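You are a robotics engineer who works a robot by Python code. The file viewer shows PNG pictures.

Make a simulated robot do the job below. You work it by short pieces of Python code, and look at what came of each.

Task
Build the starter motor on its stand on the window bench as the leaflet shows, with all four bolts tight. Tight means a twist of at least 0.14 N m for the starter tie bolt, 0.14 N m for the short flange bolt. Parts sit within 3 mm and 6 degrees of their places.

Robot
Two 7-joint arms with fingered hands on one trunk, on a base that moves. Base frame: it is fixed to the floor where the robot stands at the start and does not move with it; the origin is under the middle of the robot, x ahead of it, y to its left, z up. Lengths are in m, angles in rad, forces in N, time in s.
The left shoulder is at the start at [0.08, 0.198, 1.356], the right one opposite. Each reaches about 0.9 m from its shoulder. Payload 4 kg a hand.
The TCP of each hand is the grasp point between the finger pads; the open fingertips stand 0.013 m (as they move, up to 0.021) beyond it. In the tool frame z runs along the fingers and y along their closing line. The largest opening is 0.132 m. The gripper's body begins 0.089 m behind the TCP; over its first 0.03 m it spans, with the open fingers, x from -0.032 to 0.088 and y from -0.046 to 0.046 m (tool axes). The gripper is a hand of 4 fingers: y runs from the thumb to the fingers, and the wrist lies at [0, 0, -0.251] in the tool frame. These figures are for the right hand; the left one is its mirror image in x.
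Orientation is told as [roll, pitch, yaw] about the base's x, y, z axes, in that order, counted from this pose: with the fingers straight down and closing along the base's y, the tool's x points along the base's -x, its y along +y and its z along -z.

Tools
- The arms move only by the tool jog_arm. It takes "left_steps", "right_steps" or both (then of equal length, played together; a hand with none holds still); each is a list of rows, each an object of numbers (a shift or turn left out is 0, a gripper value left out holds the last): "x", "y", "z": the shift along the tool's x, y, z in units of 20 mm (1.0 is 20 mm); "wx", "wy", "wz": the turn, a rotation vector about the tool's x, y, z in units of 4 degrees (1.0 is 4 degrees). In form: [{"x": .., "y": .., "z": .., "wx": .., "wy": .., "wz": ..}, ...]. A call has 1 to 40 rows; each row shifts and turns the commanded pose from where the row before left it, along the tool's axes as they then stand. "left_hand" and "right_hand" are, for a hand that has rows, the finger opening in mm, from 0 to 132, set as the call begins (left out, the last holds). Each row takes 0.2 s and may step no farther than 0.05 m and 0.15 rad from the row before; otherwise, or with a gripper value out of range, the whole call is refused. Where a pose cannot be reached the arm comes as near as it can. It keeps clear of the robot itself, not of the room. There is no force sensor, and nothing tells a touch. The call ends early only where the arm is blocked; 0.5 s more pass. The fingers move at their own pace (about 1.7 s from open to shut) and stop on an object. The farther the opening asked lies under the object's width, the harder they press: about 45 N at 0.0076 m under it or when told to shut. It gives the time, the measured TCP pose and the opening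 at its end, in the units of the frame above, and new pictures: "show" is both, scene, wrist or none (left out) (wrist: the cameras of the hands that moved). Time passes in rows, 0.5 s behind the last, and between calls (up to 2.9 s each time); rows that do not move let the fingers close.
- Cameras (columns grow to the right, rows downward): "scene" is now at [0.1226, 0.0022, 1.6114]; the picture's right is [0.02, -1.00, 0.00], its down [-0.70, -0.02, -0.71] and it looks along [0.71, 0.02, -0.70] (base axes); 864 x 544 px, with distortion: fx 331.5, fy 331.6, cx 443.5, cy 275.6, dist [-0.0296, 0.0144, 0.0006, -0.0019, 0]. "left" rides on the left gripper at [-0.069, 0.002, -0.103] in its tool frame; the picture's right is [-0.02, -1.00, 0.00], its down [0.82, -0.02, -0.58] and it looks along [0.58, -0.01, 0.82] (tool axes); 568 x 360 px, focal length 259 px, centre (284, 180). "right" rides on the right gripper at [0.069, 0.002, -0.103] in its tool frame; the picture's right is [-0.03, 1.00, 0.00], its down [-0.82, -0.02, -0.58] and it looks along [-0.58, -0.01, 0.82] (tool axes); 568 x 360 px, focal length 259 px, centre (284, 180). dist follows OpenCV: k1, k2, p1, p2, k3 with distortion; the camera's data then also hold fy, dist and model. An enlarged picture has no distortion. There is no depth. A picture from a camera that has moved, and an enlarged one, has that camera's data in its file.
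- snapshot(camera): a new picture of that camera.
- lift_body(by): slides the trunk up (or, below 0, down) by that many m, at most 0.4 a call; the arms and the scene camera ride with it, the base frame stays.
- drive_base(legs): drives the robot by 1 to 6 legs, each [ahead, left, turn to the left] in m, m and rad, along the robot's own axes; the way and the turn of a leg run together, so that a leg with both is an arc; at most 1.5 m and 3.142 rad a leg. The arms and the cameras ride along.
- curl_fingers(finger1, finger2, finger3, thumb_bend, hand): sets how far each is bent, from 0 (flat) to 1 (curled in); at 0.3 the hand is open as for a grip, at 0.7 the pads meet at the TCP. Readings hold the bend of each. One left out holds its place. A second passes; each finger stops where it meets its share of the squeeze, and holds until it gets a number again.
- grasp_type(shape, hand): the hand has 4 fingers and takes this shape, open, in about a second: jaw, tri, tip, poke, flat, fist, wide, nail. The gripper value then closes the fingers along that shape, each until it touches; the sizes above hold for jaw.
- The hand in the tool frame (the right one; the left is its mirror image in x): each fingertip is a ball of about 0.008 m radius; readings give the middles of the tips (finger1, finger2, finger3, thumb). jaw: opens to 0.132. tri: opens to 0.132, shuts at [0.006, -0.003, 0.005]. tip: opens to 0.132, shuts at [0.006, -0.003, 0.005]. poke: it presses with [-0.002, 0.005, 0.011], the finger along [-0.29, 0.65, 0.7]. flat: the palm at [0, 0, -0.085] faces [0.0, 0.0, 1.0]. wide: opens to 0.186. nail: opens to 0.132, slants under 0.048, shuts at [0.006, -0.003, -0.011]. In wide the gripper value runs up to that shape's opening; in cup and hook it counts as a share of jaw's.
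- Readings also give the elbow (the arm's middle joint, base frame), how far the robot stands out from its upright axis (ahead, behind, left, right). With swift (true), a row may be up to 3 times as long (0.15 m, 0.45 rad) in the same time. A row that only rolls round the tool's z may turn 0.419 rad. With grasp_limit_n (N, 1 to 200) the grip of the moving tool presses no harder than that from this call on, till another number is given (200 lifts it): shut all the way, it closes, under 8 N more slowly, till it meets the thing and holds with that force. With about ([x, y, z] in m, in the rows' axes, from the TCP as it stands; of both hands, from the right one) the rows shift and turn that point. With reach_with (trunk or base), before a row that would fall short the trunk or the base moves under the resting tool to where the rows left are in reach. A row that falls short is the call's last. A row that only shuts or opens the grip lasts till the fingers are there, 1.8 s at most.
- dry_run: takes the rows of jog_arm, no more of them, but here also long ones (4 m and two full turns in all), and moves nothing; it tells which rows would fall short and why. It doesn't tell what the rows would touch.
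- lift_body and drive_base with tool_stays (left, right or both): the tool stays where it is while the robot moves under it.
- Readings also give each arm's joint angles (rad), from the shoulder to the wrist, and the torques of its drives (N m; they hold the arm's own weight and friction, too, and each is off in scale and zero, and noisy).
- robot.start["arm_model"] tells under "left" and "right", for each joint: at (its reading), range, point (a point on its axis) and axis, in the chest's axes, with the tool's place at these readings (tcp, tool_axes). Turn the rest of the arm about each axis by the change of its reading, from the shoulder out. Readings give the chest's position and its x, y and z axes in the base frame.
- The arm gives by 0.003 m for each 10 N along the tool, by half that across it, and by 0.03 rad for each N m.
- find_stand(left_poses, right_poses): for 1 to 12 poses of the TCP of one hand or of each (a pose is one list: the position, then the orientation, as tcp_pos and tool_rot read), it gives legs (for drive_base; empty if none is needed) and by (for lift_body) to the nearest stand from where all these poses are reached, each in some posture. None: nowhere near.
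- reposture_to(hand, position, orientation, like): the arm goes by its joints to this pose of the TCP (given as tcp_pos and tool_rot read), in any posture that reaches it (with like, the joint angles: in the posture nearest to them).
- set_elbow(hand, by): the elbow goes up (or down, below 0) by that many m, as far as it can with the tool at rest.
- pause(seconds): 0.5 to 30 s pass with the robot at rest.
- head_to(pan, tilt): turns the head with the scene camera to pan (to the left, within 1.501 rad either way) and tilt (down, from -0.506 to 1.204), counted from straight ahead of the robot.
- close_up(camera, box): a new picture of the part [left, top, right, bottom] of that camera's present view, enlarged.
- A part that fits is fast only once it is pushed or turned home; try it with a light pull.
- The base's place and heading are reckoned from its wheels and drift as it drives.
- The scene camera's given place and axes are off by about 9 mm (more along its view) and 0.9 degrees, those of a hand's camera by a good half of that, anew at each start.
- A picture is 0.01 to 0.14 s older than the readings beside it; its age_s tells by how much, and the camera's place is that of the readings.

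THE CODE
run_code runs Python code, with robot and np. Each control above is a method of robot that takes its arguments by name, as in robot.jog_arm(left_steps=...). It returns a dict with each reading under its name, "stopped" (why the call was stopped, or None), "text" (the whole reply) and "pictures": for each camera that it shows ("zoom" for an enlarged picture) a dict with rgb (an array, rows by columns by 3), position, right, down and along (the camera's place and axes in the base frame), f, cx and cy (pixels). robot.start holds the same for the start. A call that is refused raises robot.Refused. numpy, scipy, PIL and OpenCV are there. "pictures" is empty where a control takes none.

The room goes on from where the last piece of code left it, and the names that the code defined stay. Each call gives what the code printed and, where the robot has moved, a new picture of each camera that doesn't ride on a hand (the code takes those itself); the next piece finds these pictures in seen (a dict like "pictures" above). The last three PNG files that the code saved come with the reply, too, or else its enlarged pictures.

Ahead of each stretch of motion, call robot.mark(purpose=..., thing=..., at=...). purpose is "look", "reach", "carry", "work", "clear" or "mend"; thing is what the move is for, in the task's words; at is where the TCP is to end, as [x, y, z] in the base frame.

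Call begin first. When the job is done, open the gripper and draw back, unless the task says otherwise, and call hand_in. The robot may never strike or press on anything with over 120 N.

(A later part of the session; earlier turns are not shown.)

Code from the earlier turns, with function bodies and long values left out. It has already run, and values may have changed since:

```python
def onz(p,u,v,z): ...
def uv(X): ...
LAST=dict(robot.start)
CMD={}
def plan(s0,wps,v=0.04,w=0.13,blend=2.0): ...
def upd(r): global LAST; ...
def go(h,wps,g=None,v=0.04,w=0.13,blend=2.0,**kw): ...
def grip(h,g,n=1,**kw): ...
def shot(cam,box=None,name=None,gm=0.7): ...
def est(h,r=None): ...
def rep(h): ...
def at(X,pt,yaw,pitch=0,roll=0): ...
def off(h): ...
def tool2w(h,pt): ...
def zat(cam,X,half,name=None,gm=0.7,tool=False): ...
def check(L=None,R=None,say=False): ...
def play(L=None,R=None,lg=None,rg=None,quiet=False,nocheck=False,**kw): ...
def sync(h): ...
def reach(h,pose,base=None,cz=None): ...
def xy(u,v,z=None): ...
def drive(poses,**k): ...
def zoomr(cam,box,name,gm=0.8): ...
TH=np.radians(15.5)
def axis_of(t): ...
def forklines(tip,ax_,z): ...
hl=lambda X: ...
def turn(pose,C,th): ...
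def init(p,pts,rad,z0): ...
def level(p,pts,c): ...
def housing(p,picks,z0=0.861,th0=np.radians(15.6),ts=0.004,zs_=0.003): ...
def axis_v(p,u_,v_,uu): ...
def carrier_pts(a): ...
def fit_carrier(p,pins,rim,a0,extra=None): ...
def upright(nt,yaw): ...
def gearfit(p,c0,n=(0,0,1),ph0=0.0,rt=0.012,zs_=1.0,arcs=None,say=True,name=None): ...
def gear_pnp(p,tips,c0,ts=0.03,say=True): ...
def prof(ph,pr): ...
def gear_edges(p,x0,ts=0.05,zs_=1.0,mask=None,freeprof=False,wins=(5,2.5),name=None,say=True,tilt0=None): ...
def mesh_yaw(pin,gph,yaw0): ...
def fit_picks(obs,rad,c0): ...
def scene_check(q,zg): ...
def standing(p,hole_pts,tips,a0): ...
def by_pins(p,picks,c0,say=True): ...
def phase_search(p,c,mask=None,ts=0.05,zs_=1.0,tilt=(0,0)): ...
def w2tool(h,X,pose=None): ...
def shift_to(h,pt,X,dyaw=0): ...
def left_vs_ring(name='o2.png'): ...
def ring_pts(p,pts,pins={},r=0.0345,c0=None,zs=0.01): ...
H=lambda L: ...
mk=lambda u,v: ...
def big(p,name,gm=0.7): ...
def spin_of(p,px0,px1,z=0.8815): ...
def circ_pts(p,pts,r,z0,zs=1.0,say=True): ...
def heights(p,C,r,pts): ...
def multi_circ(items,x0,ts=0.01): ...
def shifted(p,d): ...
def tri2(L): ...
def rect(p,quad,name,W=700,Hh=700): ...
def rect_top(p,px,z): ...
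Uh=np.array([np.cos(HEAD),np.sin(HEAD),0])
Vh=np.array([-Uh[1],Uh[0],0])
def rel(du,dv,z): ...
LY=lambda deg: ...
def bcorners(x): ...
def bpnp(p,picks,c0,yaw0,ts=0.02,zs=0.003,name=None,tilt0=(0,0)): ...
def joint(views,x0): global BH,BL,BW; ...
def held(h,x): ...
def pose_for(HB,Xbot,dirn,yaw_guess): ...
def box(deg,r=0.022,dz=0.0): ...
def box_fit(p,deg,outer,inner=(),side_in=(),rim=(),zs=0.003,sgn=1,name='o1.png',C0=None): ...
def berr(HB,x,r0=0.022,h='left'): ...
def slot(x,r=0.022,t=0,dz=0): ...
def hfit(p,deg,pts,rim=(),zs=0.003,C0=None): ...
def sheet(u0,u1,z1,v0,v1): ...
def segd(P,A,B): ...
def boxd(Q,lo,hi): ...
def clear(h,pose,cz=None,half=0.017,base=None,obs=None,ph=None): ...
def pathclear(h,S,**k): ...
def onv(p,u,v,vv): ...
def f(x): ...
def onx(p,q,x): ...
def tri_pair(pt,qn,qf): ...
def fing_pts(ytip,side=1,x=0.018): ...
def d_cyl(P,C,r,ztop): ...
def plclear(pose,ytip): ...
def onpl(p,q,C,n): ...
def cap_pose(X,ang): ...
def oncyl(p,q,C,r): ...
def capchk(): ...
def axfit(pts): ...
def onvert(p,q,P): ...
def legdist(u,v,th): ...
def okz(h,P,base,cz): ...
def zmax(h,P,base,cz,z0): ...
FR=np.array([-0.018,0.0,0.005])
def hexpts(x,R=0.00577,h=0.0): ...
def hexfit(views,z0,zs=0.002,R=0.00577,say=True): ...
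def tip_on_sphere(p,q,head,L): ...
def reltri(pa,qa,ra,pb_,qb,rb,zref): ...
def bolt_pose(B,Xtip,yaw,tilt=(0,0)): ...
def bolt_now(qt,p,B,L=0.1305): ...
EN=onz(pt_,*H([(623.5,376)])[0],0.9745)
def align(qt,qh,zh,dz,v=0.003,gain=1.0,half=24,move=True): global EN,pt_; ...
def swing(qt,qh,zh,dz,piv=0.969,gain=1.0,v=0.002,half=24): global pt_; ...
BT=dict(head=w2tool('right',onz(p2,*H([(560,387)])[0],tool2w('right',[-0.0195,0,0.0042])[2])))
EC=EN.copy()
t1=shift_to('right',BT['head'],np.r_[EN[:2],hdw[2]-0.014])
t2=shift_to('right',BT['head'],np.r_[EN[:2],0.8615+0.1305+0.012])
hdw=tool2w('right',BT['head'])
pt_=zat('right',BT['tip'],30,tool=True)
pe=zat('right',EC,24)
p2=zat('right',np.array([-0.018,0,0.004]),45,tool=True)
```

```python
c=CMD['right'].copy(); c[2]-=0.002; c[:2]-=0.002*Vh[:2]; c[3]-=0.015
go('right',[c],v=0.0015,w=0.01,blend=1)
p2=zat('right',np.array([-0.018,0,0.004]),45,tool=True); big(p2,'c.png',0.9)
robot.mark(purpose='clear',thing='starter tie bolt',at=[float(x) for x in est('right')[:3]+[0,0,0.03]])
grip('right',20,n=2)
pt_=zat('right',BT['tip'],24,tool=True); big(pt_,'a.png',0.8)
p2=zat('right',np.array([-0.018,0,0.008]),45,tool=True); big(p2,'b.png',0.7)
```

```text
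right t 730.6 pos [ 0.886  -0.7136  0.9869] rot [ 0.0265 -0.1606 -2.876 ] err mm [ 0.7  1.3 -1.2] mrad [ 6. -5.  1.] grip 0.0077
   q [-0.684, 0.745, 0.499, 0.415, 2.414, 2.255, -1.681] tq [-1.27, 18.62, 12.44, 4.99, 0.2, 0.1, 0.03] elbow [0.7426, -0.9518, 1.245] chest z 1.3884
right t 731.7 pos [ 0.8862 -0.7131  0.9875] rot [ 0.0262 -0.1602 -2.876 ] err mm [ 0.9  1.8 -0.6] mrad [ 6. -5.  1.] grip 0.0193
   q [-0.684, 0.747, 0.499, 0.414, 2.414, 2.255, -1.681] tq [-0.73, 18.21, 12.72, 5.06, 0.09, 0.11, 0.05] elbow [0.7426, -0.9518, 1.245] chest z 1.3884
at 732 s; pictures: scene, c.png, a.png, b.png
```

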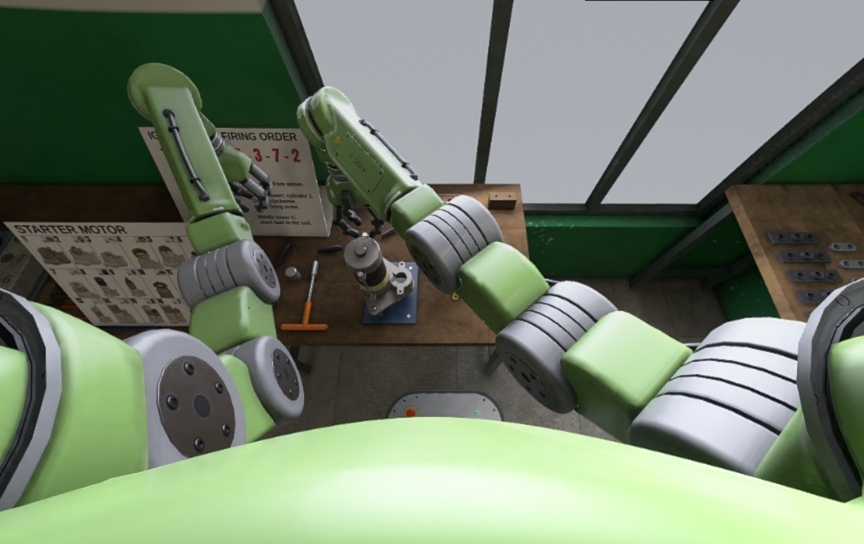

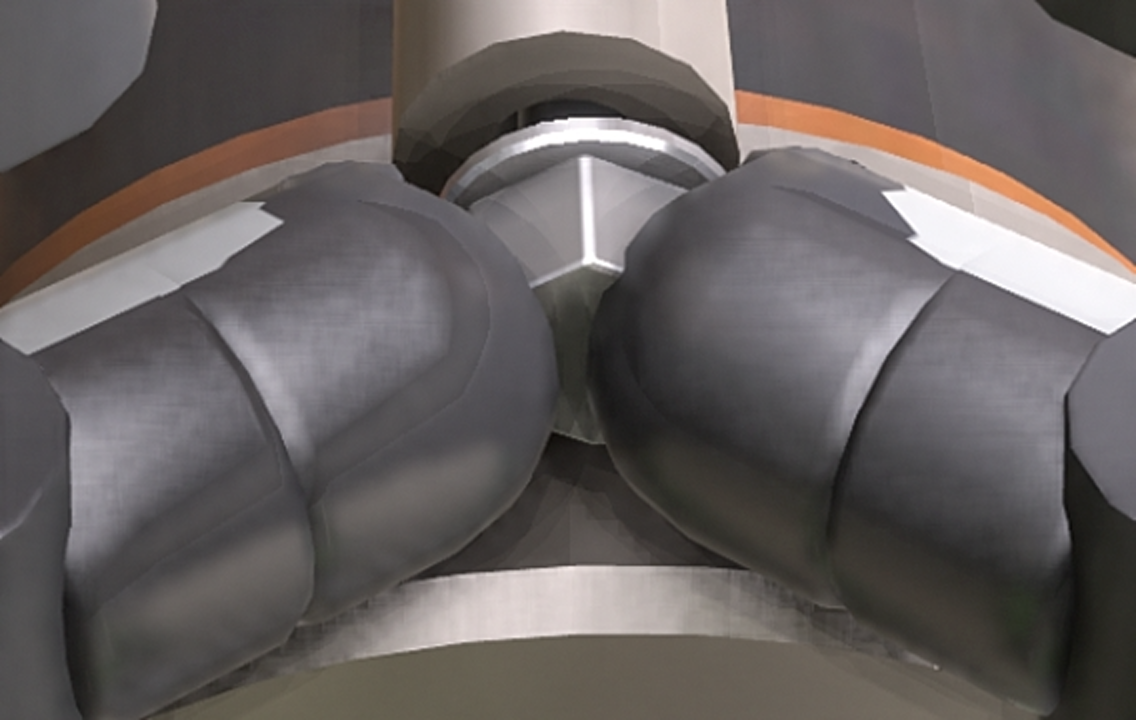

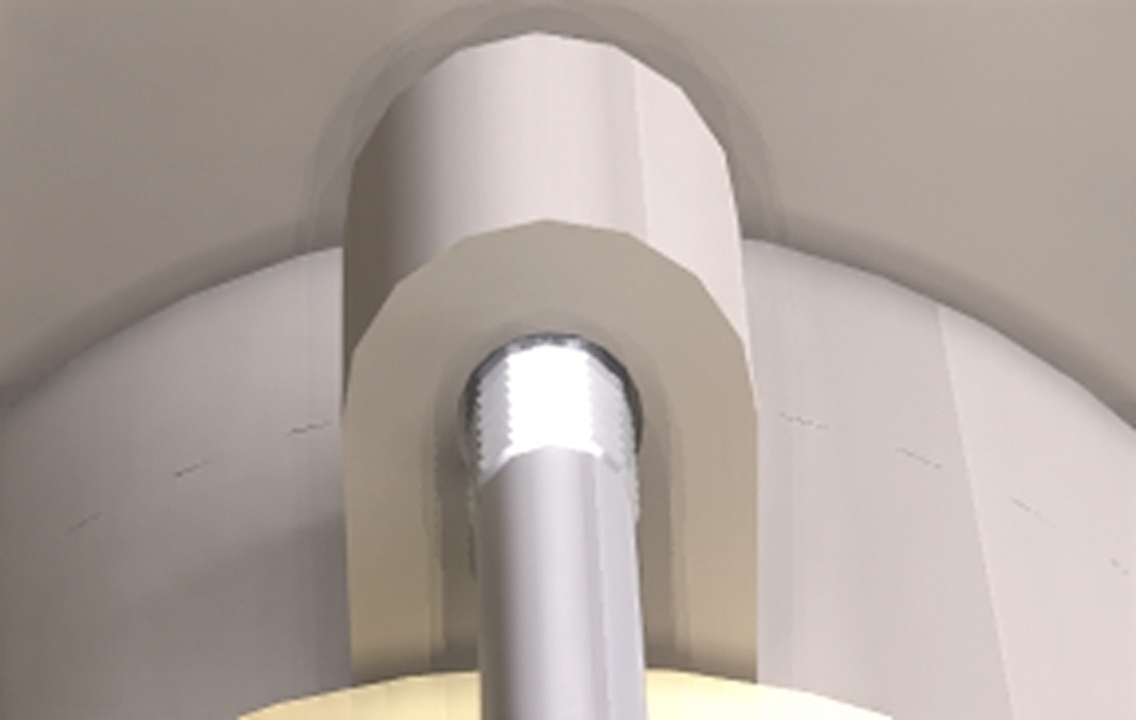

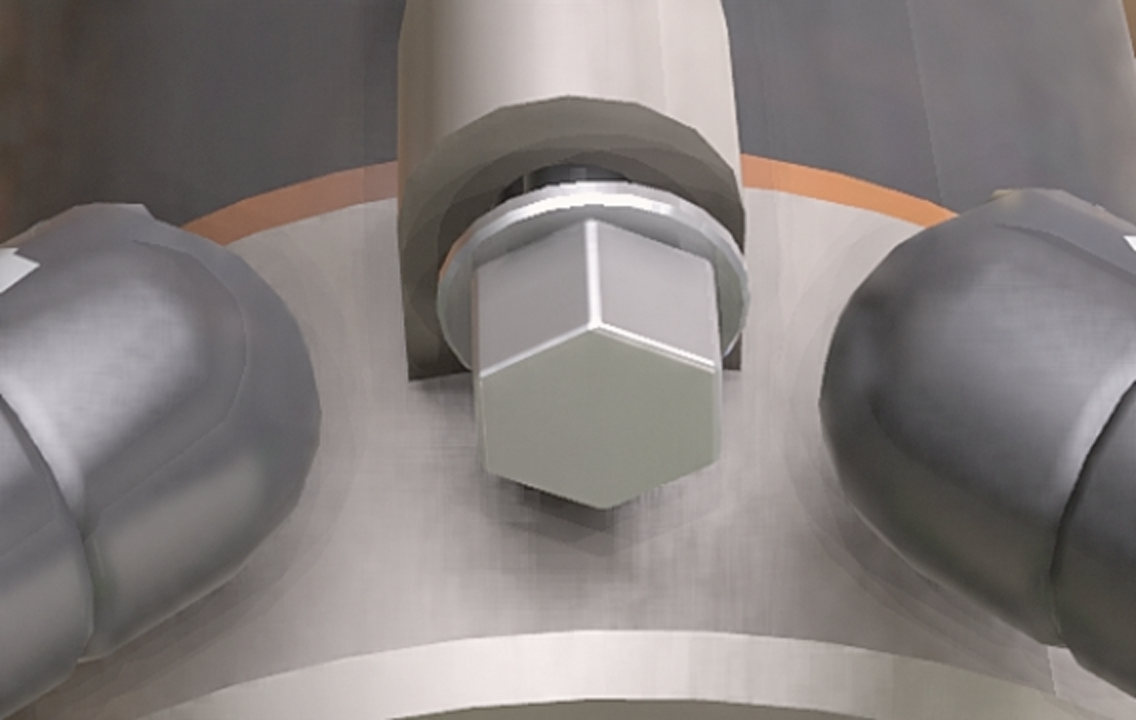

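```python
h2=hexfit([(p2,[(596,327),(480,377),(487,470),(605,510),(718,461),(718,370)])],0.984,zs=0.003)
for nm,q,r in (('flange bottom edge',(590,181),0.0065),('ear front',(571,96),0.0075)):
    print(nm,oncyl(p2,H([q])[0],h2[:3],r)[2]-h2[2])
for u,v in ((0.10,-0.78),(0.08,-0.78),(0.12,-0.74),(0.10,-0.74),(0.08,-0.82),(0.06,-0.82)):
    base=np.r_[xy(u,v),TH]
    Ps=dict(nearT=('left',np.r_[xy(0.549,-0.924,1.195),0,0,0]),farT=('left',np.r_[xy(0.645,-0.924,1.195),0,0,0]),farS=('left',np.r_[xy(0.634,-0.993,1.06),0,0,0]),
            wr=('right',np.r_[xy(0.546,-0.737,0.775),0,0,TH]),pl=('right',at(xy(0.643,-0.68,0.79),FR,TH+np.pi/2,np.radians(-10))),sol=('right',np.r_[xy(0.624,-1.155,0.82),0,0,TH]),sb=('right',np.r_[xy(0.51,-1.29,0.785),0,0,TH]))
    out={}
    for k,(h,P) in Ps.items():
        cz=[c for c in np.arange(1.25,1.431,0.01) if okz(h,P,base,c)]; out[k]=(round(float(min(cz)),2),round(float(max(cz)),2)) if cz else None
    print(u,v,round(legdist(u,v,0),3),out)
```

```text
hex [ 0.8638 -0.7208  0.9816] [ 0.6397 -0.9254] corner dir 0.4 res 0.14
flange bottom edge -0.007861758876491987
ear front -0.012207667008818368
0.1 -0.78 0.137 {'nearT': (1.4, 1.43), 'farT': (1.33, 1.43), 'farS': (1.25, 1.43), 'wr': (1.25, 1.43), 'pl': (1.25, 1.42), 'sol': (1.25, 1.43), 'sb': (1.25, 1.43)}
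0.08 -0.78 0.155 {'nearT': (1.39, 1.43), 'farT': (1.28, 1.43), 'farS': (1.25, 1.43), 'wr': (1.25, 1.43), 'pl': (1.25, 1.4), 'sol': (1.25, 1.43), 'sb': (1.25, 1.43)}
0.12 -0.74 0.102 {'nearT': (1.39, 1.43), 'farT': (1.31, 1.43), 'farS': (1.25, 1.43), 'wr': (1.25, 1.43), 'pl': (1.25, 1.43), 'sol': (1.25, 1.43), 'sb': (1.25, 1.43)}
0.1 -0.74 0.12 {'nearT': (1.38, 1.43), 'farT': (1.25, 1.43), 'farS': (1.25, 1.41), 'wr': (1.25, 1.43), 'pl': (1.25, 1.43), 'sol': (1.25, 1.43), 'sb': (1.25, 1.43)}
0.08 -0.82 0.175 {'nearT': (1.4, 1.43), 'farT': (1.34, 1.43), 'farS': (1.25, 1.43), 'wr': (1.25, 1.43), 'pl': (1.25, 1.37), 'sol': (1.25, 1.43), 'sb': (1.25, 1.43)}
0.06 -0.82 0.192 {'nearT': (1.39, 1.43), 'farT': (1.3, 1.43), 'farS': (1.25, 1.43), 'wr': (1.25, 1.43), 'pl': (1.25, 1.33), 'sol': (1.25, 1.43), 'sb': (1.25, 1.43)}
at 732 s; pictures: none, as the robot has not moved
```

```python
sync('left')
c=CMD['right'].copy(); up=c.copy(); up[2]+=0.04; up[:2]+=0.005*Uh[:2]
r1=np.r_[xy(0.665,-0.98,1.05),0,np.radians(-5),TH+np.radians(140)]; r2=np.r_[xy(0.609,-1.072,1.05),0,0,TH]
SR=plan(c,[(up,0.015),r1,r2],w=0.14)
l1=np.r_[xy(0.605,-0.725,1.075),0,0,CMD['left'][5]]
SL=plan(CMD['left'],[l1],v=0.012); print(len(SR),len(SL),reach('left',l1),reach('right',r2))
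SL=np.r_[[CMD['left']]*(len(SR)-len(SL)),SL]
print(check(L=SL,R=SR))
```

```text
28 13 (25, np.float64(0.401), None) (31, np.float64(0.427), (14, 20))
True
at 732 s; pictures: scene
```

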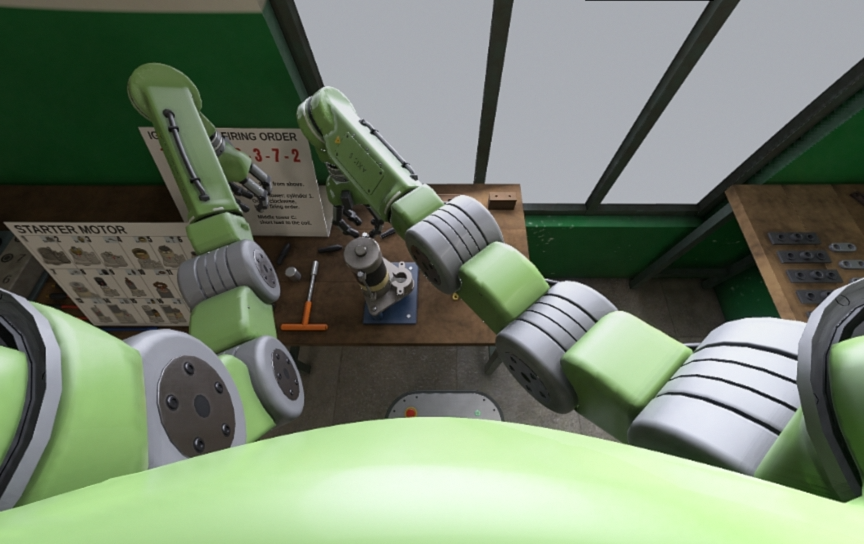

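```python
robot.mark(purpose='clear',thing='starter tie bolt',at=[float(x) for x in est('right')[:3]+[0,0,0.037]])
upd(robot.lift_body(by=0.037)); sync('left'); sync('right'); rep('left')
c=CMD['right'].copy()
r1=np.r_[xy(0.665,-0.98,1.05),0,np.radians(-5),TH+np.radians(140)]; r2=np.r_[xy(0.609,-1.072,1.05),0,0,TH]
up=c.copy(); up[2]+=0.015; up[:2]+=0.005*Uh[:2]
SR=plan(c,[up,r1,r2],w=0.14)
SL=plan(CMD['left'],[l1],v=0.012); SL=np.r_[[CMD['left']]*(len(SR)-len(SL)),SL]
assert check(L=SL,R=SR)
robot.mark(purpose='reach',thing='socket wrench',at=[float(x) for x in xy(0.546,-0.738,0.775)])
play(L=SL,R=SR,rg=30)
assert est('right')[2]>1.04 and est('left')[2]>1.06
r=drive([np.r_[xy(0.10,-0.76),TH]]); print([l for l in r['text'].split('\n') if 'short' in l or 'stop' in l]); rep('left'); rep('right')
```

```text
left t 732.8 pos [ 0.8679 -0.4672  1.0585] rot [ 0.0045  0.0048 -2.8689] err mm [0. 0. 0.] mrad [0. 0. 0.] grip 0.0162
   q [0.433, 0.304, 0.845, 0.817, 1.044, -2.569, -0.962] tq [0.24, 14.31, 13.91, 6.0, 0.12, -0.04, 0.06] elbow [0.6423, -0.6594, 1.2272] chest z 1.4238
left t 738.9 pos [ 0.7773 -0.5379  1.0774] rot [ 0.0014 -0.     -2.8699] err mm [ 0.5 -1.   2.4] mrad [ 1. -0. -0.] grip 0.0162
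   q [0.443, -0.356, 1.47, 0.89, 1.127, -2.674, -0.887] tq [0.51, 8.8, 13.12, 5.87, 0.07, 0.01, 0.06] elbow [0.556, -0.7326, 1.2335] chest z 1.4332
right t 738.9 pos [ 0.872  -0.8707  1.0504] rot [ 0.0043 -0.0054  0.2681] err mm [-1.4 -0.4  0.4] mrad [ 4. -5. -2.] grip 0.0293
   q [-0.545, -0.188, 1.201, 0.981, 2.054, 2.628, 1.031] tq [-0.79, 9.84, 12.34, 4.9, 0.08, 0.02, 0.01] elbow [0.6661, -1.0858, 1.211] chest z 1.4332
[[-0.06224919400477611, 0.3351755618270048, -0.0024739659408790082]] -> [0.2971, -0.7119, 0.265] [ 0.096  -0.7654] None
[]
left t 741.5 pos [ 0.6315 -0.2418  1.0796] rot [-0.0039 -0.0018 -2.874 ] err mm [0. 0. 0.] mrad [0. 0. 0.] grip 0.0162
   q [0.44, -0.36, 1.482, 0.885, 1.129, -2.681, -0.88] tq [0.89, 9.02, 13.34, 6.07, 0.11, 0.08, 0.0] elbow [0.4064, -0.4284, 1.2393] chest z 1.432
right t 741.5 pos [ 0.7253 -0.5752  1.0519] rot [ 0.0068 -0.0046  0.2659] err mm [0. 0. 0.] mrad [0. 0. 0.] grip 0.0293
   q [-0.543, -0.192, 1.213, 0.976, 2.049, 2.635, 1.023] tq [-1.61, 10.19, 12.73, 4.68, -0.01, 0.13, 0.06] elbow [0.5185, -0.7895, 1.2104] chest z 1.432
at 742 s; pictures: scene
```

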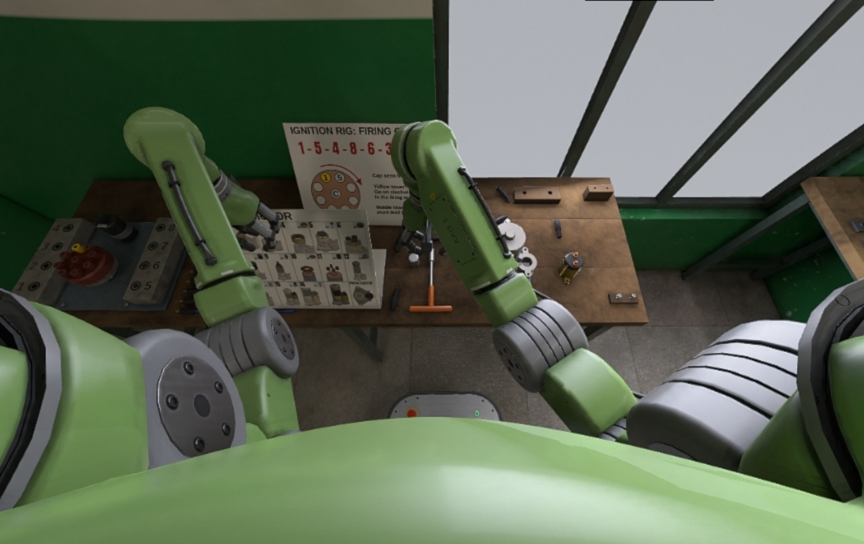

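```python
sw=zat('scene',xy(0.57,-0.74,0.767),70); big(sw,'a.png')
p=shot('right'); big(p,'b.png')
pw=zat('right',xy(0.58,-0.74,0.767),170); big(pw,'c.png')
```

```text
at 742 s; pictures: a.png, b.png, c.png
```

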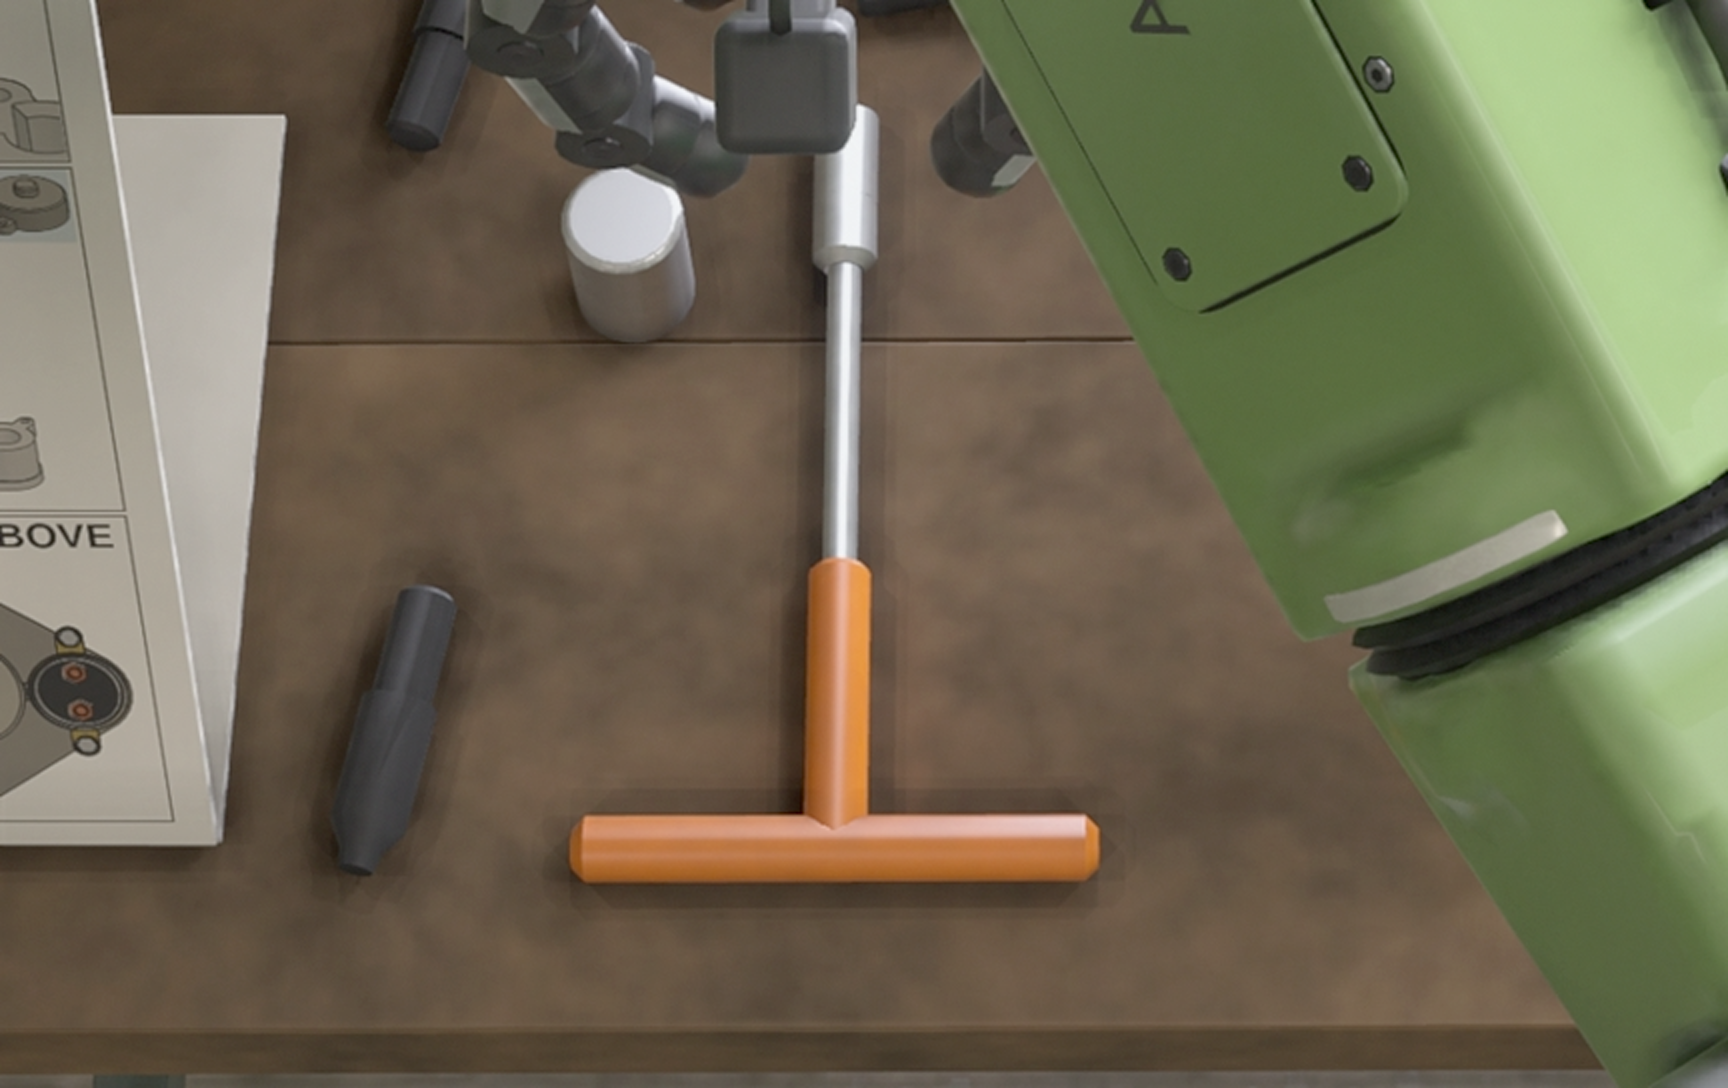

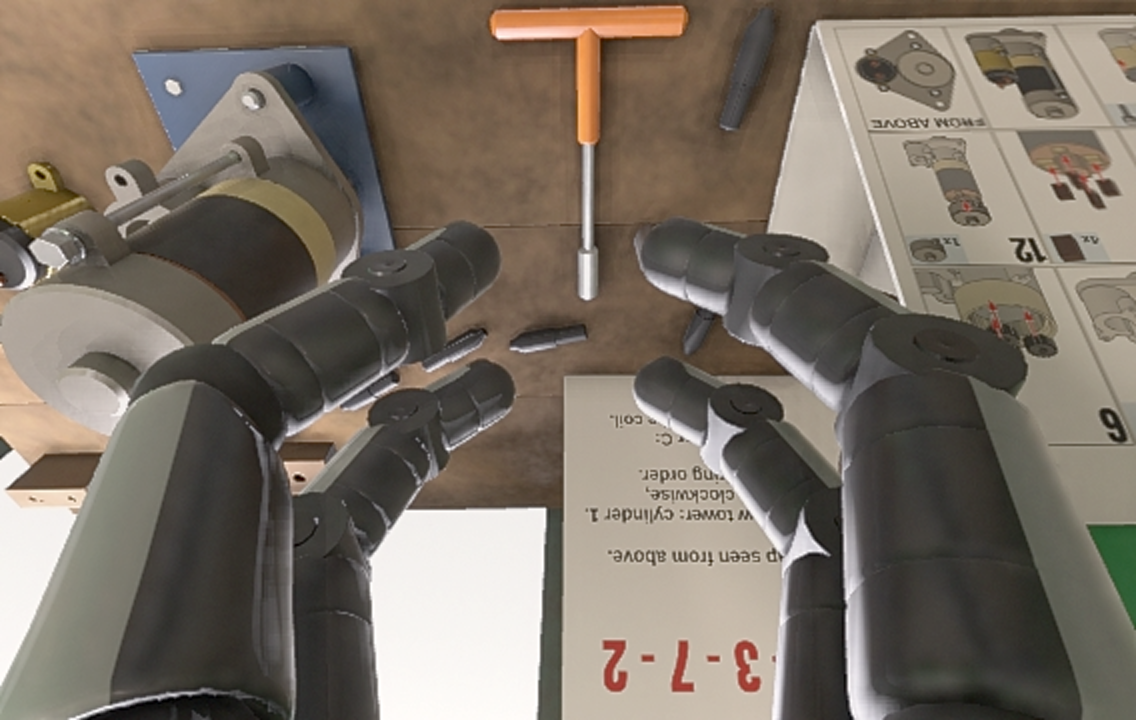

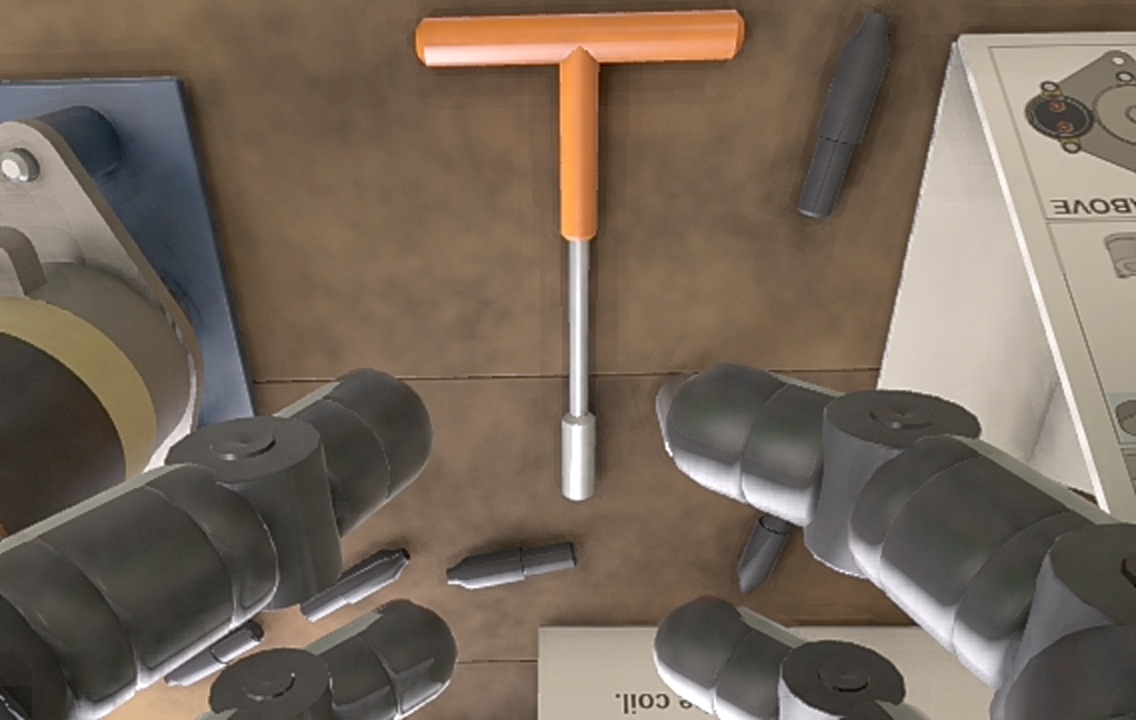

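```python
def W(p,q,z=0.768): return uv(onz(p,*H([q])[0],z)[:2])
for nm,q in (('barL',(570,849)),('barR',(1100,849)),('bar far edge',(700,815)),('bar near edge',(700,882)),('gripL',(807,700)),('gripR',(870,700)),('grip end',(840,580)),('sock L',(812,220)),('sock R',(878,220)),('shaftL',(826,420)),('shaftR',(860,420))): print('scene',nm,np.round(W(sw,q),4))
for nm,q in (('barL',(416,41)),('barR',(745,34)),('gripL',(560,150)),('gripR',(599,150)),('grip end',(579,228)),('sockL',(562,470)),('sockR',(596,470)),('sock end',(578,489))): print('hand',nm,np.round(W(pw,q),4))
print('plunger',W(sw,(623,217),0.797))
```

```text
scene barL [ 0.4947 -0.6734]
scene barR [ 0.4942 -0.7947]
scene bar far edge [ 0.5028 -0.703 ]
scene bar near edge [ 0.4867 -0.7034]
scene gripL [ 0.5308 -0.7271]
scene gripR [ 0.5307 -0.7418]
scene grip end [ 0.5609 -0.7345]
scene sock L [ 0.656  -0.7266]
scene sock R [ 0.656  -0.7427]
scene shaftL [ 0.6022 -0.7307]
scene shaftR [ 0.6022 -0.7388]
hand barL [ 0.4963 -0.7947]
hand barR [ 0.4977 -0.673 ]
hand gripL [ 0.534  -0.7421]
hand gripR [ 0.5345 -0.7267]
hand grip end [ 0.5632 -0.7348]
hand sockL [ 0.6741 -0.7439]
hand sockR [ 0.6747 -0.7273]
hand sock end [ 0.6848 -0.7361]
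plunger [ 0.6422 -0.6832]
at 742 s; pictures: none, as the robot has not moved
```

```python
ps=shot('scene'); big(ps,'s.png')
pr=shot('right'); big(pr,'r.png')
pl=shot('left'); big(pl,'l.png')
```

```text
at 742 s; pictures: s.png, r.png, l.png
```

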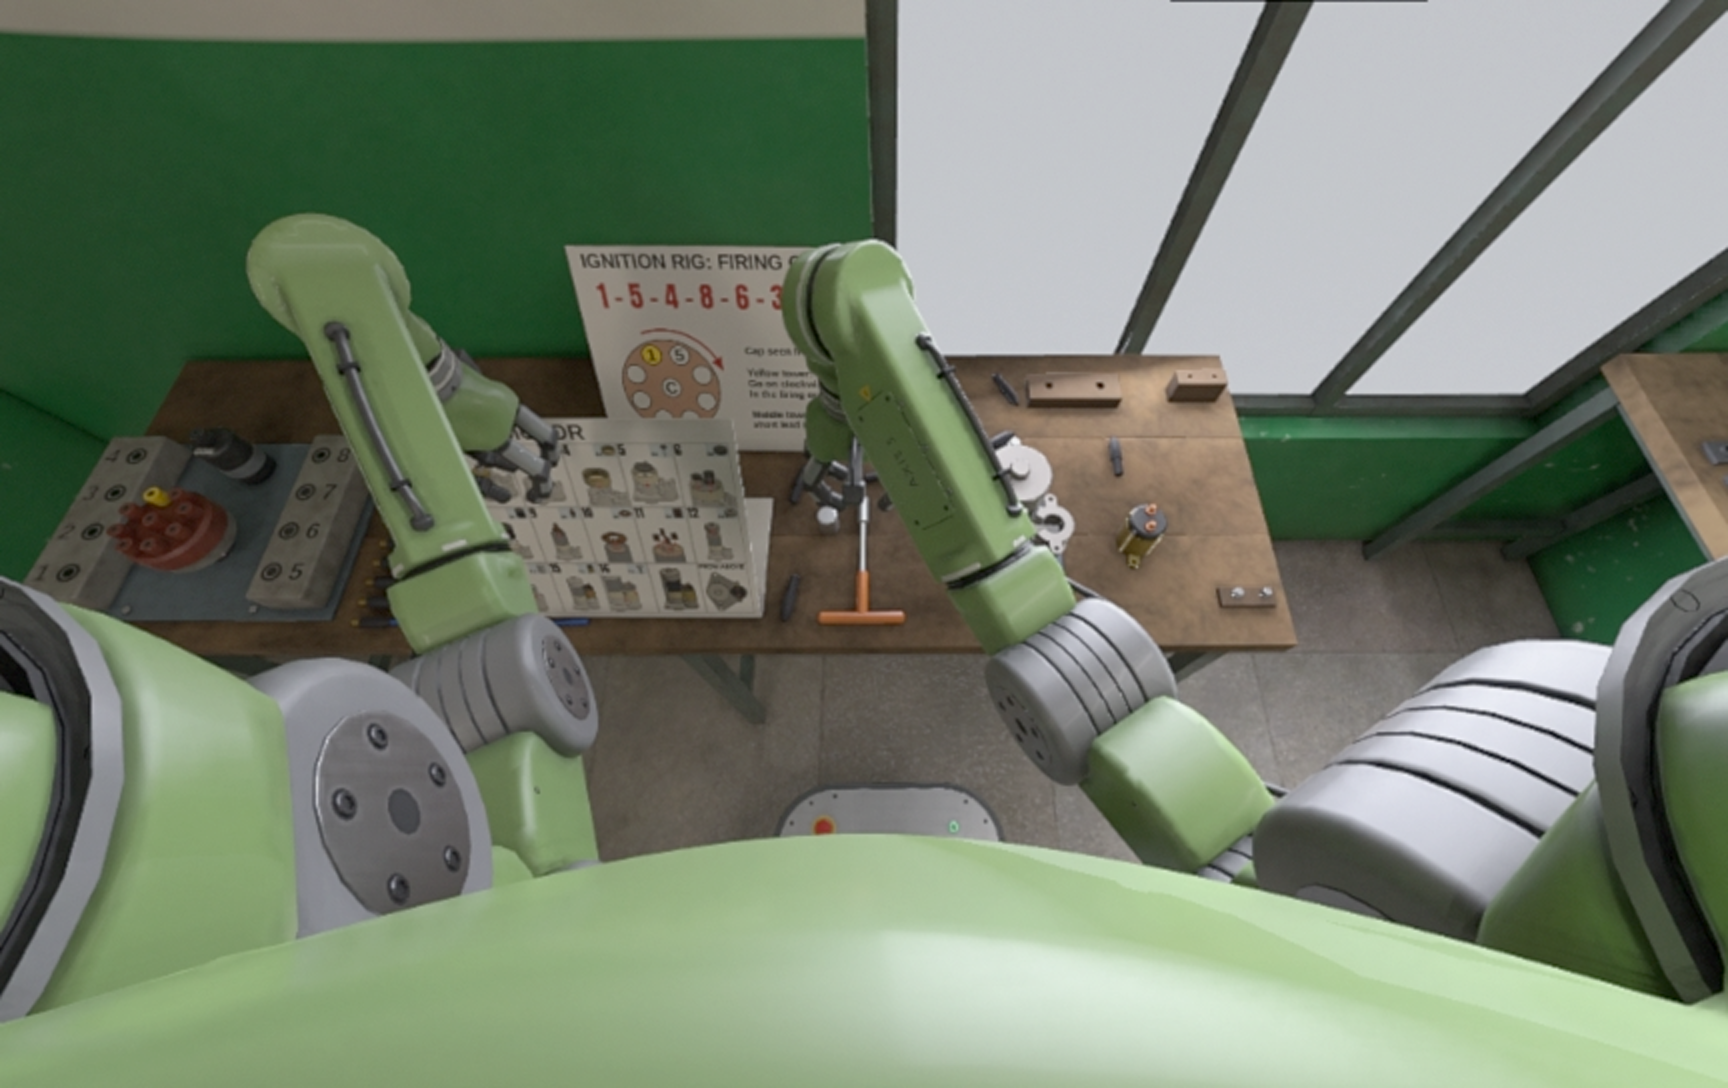

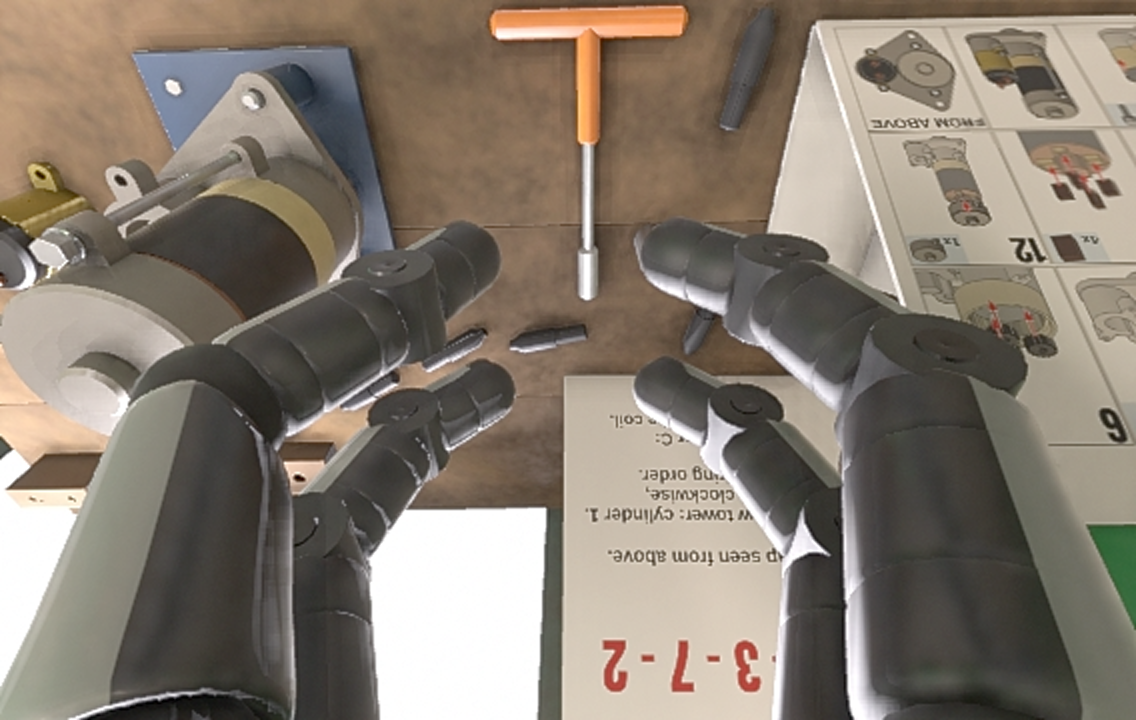

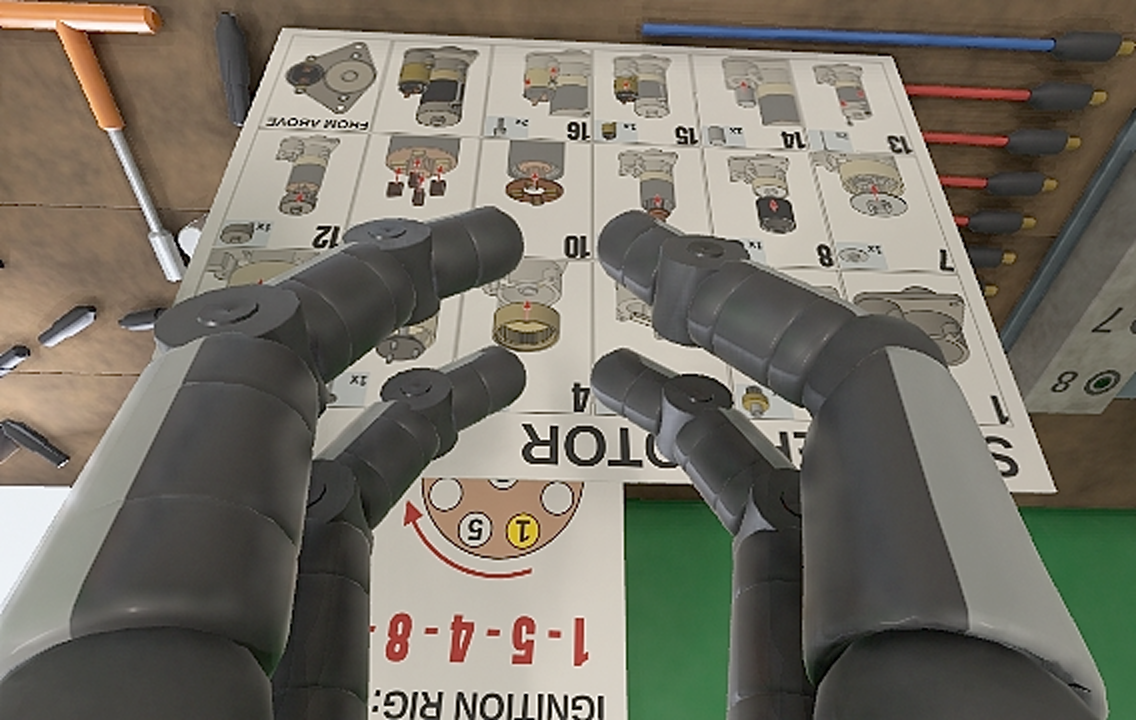

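```python
WG=xy(0.540,-0.7344,0.7757)
yawW=TH+np.radians(-0.6)
P=np.r_[WG,0,0,yawW]
hov=P.copy(); hov[2]+=0.03
print(reach('right',P),reach('right',hov))
S=plan(CMD['right'],[np.r_[WG[:2],0.95,0,0,yawW],(hov,0.03)],v=0.04)
print(len(S),pathclear('right',S))
print(check(R=np.vstack([S,P])))
```

```text
(32, np.float64(0.43), (-35, -18)) (32, np.float64(0.43), (-31, -12))
10 {'leaf': ('fing', 72, 7), 'sign': ('fing', 209, 9), 'gusset': ('fing', 165, 4)}
True
at 742 s; pictures: scene
```

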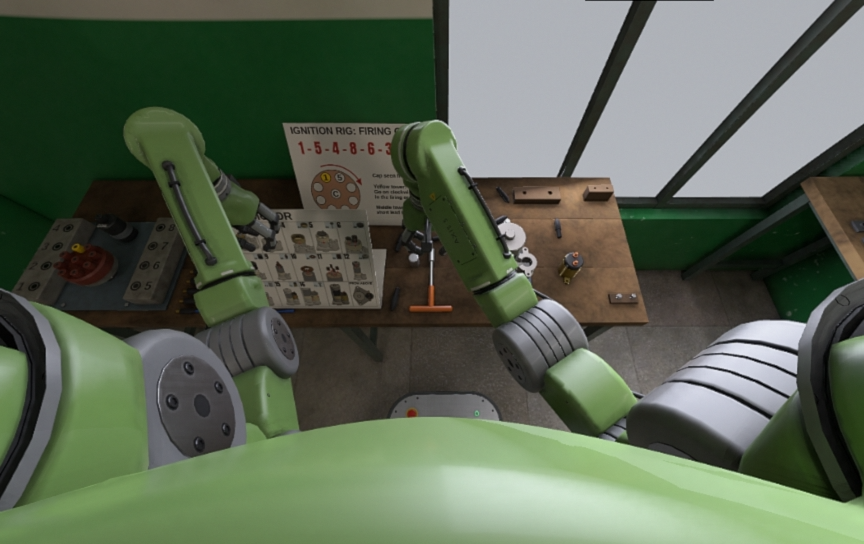

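```python
robot.mark(purpose='reach',thing='socket wrench',at=[float(x) for x in WG])
play(R=S,rg=32)
pr=shot('right'); big(pr,'r.png')
print(uv(est('right')[:3]))
```

```text
right t 744.6 pos [ 0.7166 -0.5594  0.8069] rot [-0.0043 -0.0027  0.2562] err mm [0.  4.  1.2] mrad [-4. -3. -4.] grip 0.031
   q [-0.581, 0.11, 0.394, 0.946, 2.601, 1.742, 1.628] tq [-1.42, 11.04, 10.22, 4.42, 0.01, 0.07, 0.07] elbow [0.5153, -0.7848, 1.1349] chest z 1.4274
[ 0.5411 -0.7306  0.8069]
at 745 s; pictures: scene, r.png
```

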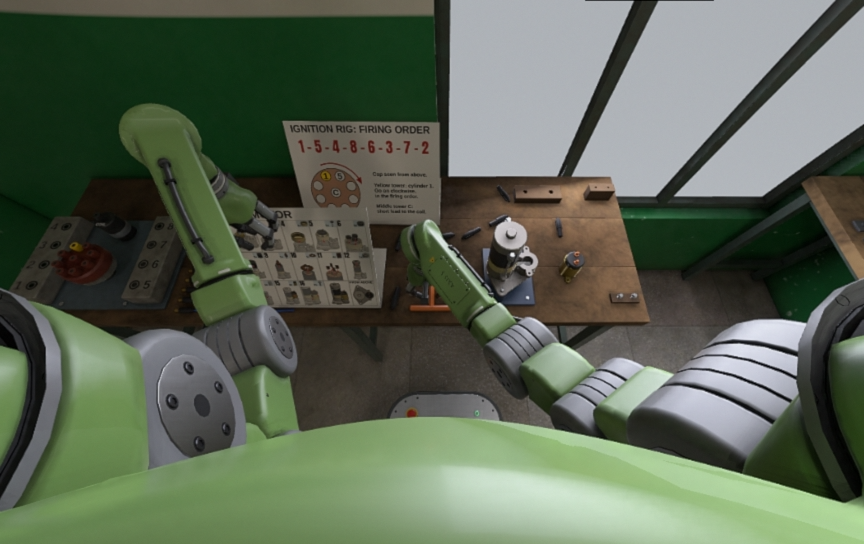

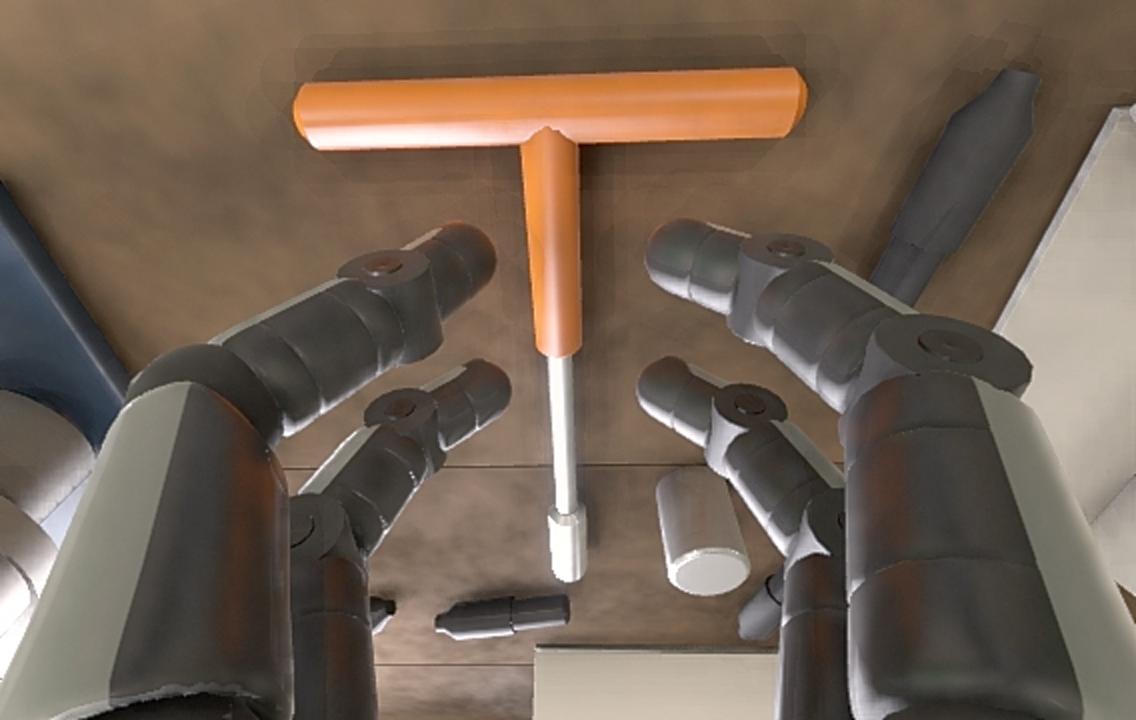

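```python
for nm,q in dict(barL=(294,116),barR=(808,98),barTopMid=(550,74),barBotL=(520,147),gripA_l=(522,160),gripA_r=(579,160),gripE_l=(536,347),gripE_r=(582,347),gripEnd=(559,357),sockS=(566,512),sockE=(569,581)).items():
    print(nm,W(pr,q,0.768))
print('plunger top',W(pr,(709,571),0.797))
print(uv(tool2w('right',[0.018,0,0.005])),uv(tool2w('right',[-0.018,0,0.005])))
print(LAST['right_fingertips'])
```

```text
barL [ 0.4983 -0.7973]
barR [ 0.499  -0.6734]
barTopMid [ 0.4917 -0.7344]
barBotL [ 0.5075 -0.7429]
gripA_l [ 0.5106 -0.7427]
gripA_r [ 0.5112 -0.7282]
gripE_l [ 0.568  -0.7435]
gripE_r [ 0.5685 -0.7288]
gripEnd [ 0.5721 -0.7363]
sockS [ 0.6498 -0.7373]
sockE [ 0.6996 -0.7381]
plunger top [ 0.6473 -0.6856]
[ 0.5231 -0.7304  0.8018] [ 0.5591 -0.7309  0.8019]
[[0.0177, 0.0244, 0.0052], [-0.0174, 0.0237, 0.0063], [-0.0175, -0.0238, 0.0068], [0.018, -0.0235, 0.0049]]
at 745 s; pictures: none, as the robot has not moved
```

```python
WRENCH0=dict(bar=np.array([0.499,-0.7354]),sock=np.array([0.693,-0.738]))
WG=xy(0.543,-0.7359,0.7760)
P=shift_to('right',[0,0,0],WG); P[:3]+=0.4*off('right')[:3]; P[5]=TH+np.radians(-0.7)
mid=P.copy(); mid[2]+=0.014
go('right',[(mid,0.012),(P,0.007)])
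print(uv(est('right')[:3]))
pr=shot('right'); big(pr,'r.png')
```

```text
right t 746.1 pos [ 0.7206 -0.5632  0.7753] rot [-0.0049 -0.0025  0.2565] err mm [ 0.7  3.2 -0. ] mrad [-5. -3. -2.] grip 0.031
   q [-0.569, 0.182, 0.3, 0.864, 2.658, 1.606, 1.674] tq [-0.53, 10.93, 10.15, 5.05, 0.06, 0.06, 0.04] elbow [0.5251, -0.7792, 1.1287] chest z 1.4274
[ 0.5439 -0.7352  0.7753]
at 746 s; pictures: scene, r.png
```

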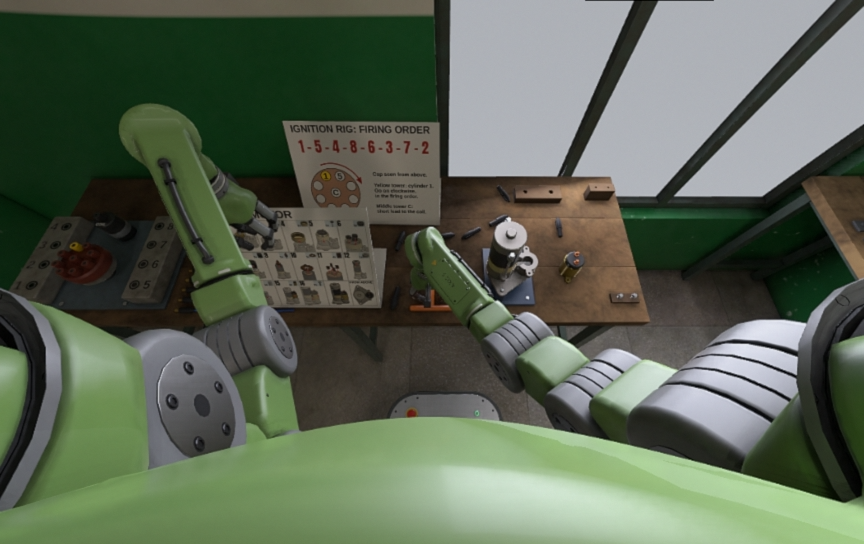

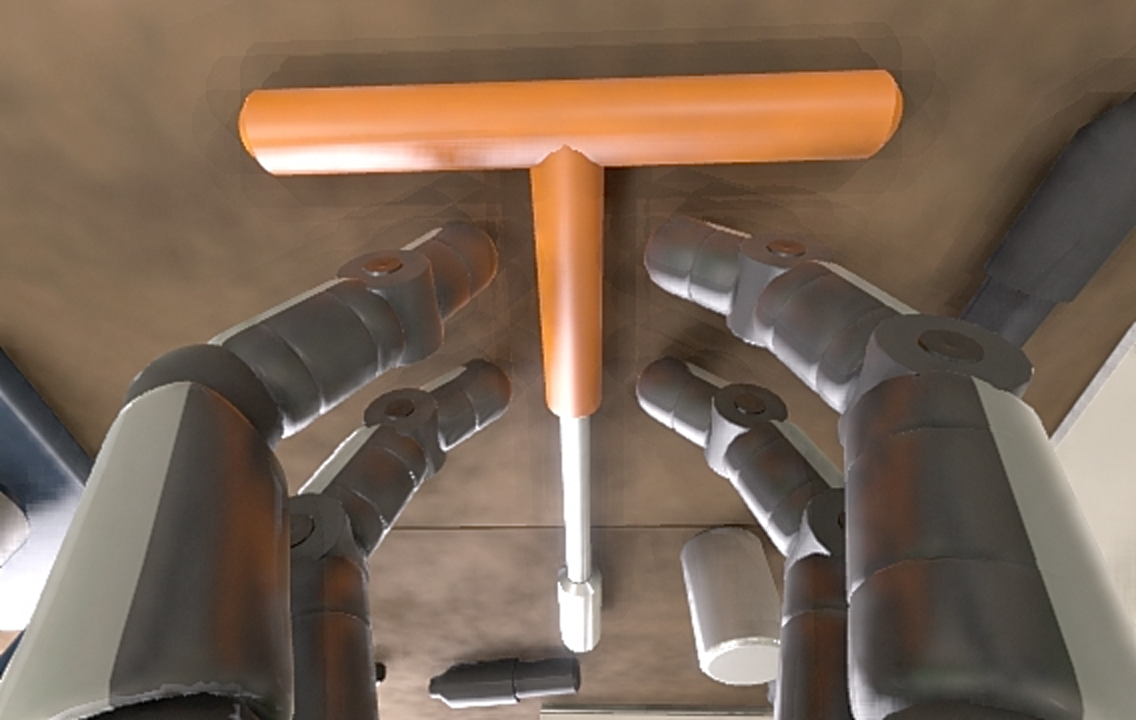

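```python
for nm,q in dict(barL=(240,128),barR=(903,106),gripA_l=(532,185),gripA_r=(604,185),gripE_l=(545,402),gripE_r=(601,402),sockS=(578,580),sockE=(581,652)).items():
    print(nm,W(pr,q,0.768))
PW_pick=est('right').copy()
grip('right',3,n=4,grasp_limit_n=30)
print(LAST['right_fingertips'])
pr=shot('right'); big(pr,'r.png')
```

```text
barL [ 0.4977 -0.7971]
barR [ 0.4986 -0.6731]
gripA_l [ 0.5104 -0.7425]
gripA_r [ 0.5109 -0.728 ]
gripE_l [ 0.5672 -0.7436]
gripE_r [ 0.5677 -0.7288]
sockS [ 0.6502 -0.7372]
sockE [ 0.703  -0.7375]
right t 747.7 pos [ 0.7206 -0.5636  0.775 ] rot [-0.0031 -0.002   0.2553] err mm [ 0.7  2.8 -0.3] mrad [-3. -2. -3.] grip 0.0092
   q [-0.567, 0.18, 0.302, 0.864, 2.66, 1.606, 1.674] tq [-1.3, 11.64, 10.41, 5.04, 0.08, -0.01, 0.08] elbow [0.5211, -0.78, 1.1304] chest z 1.4273
[[0.0175, 0.0122, 0.0052], [-0.0179, 0.0123, 0.0055], [-0.0181, -0.011, 0.0049], [0.0177, -0.0111, 0.0035]]
at 748 s; pictures: scene, r.png
```

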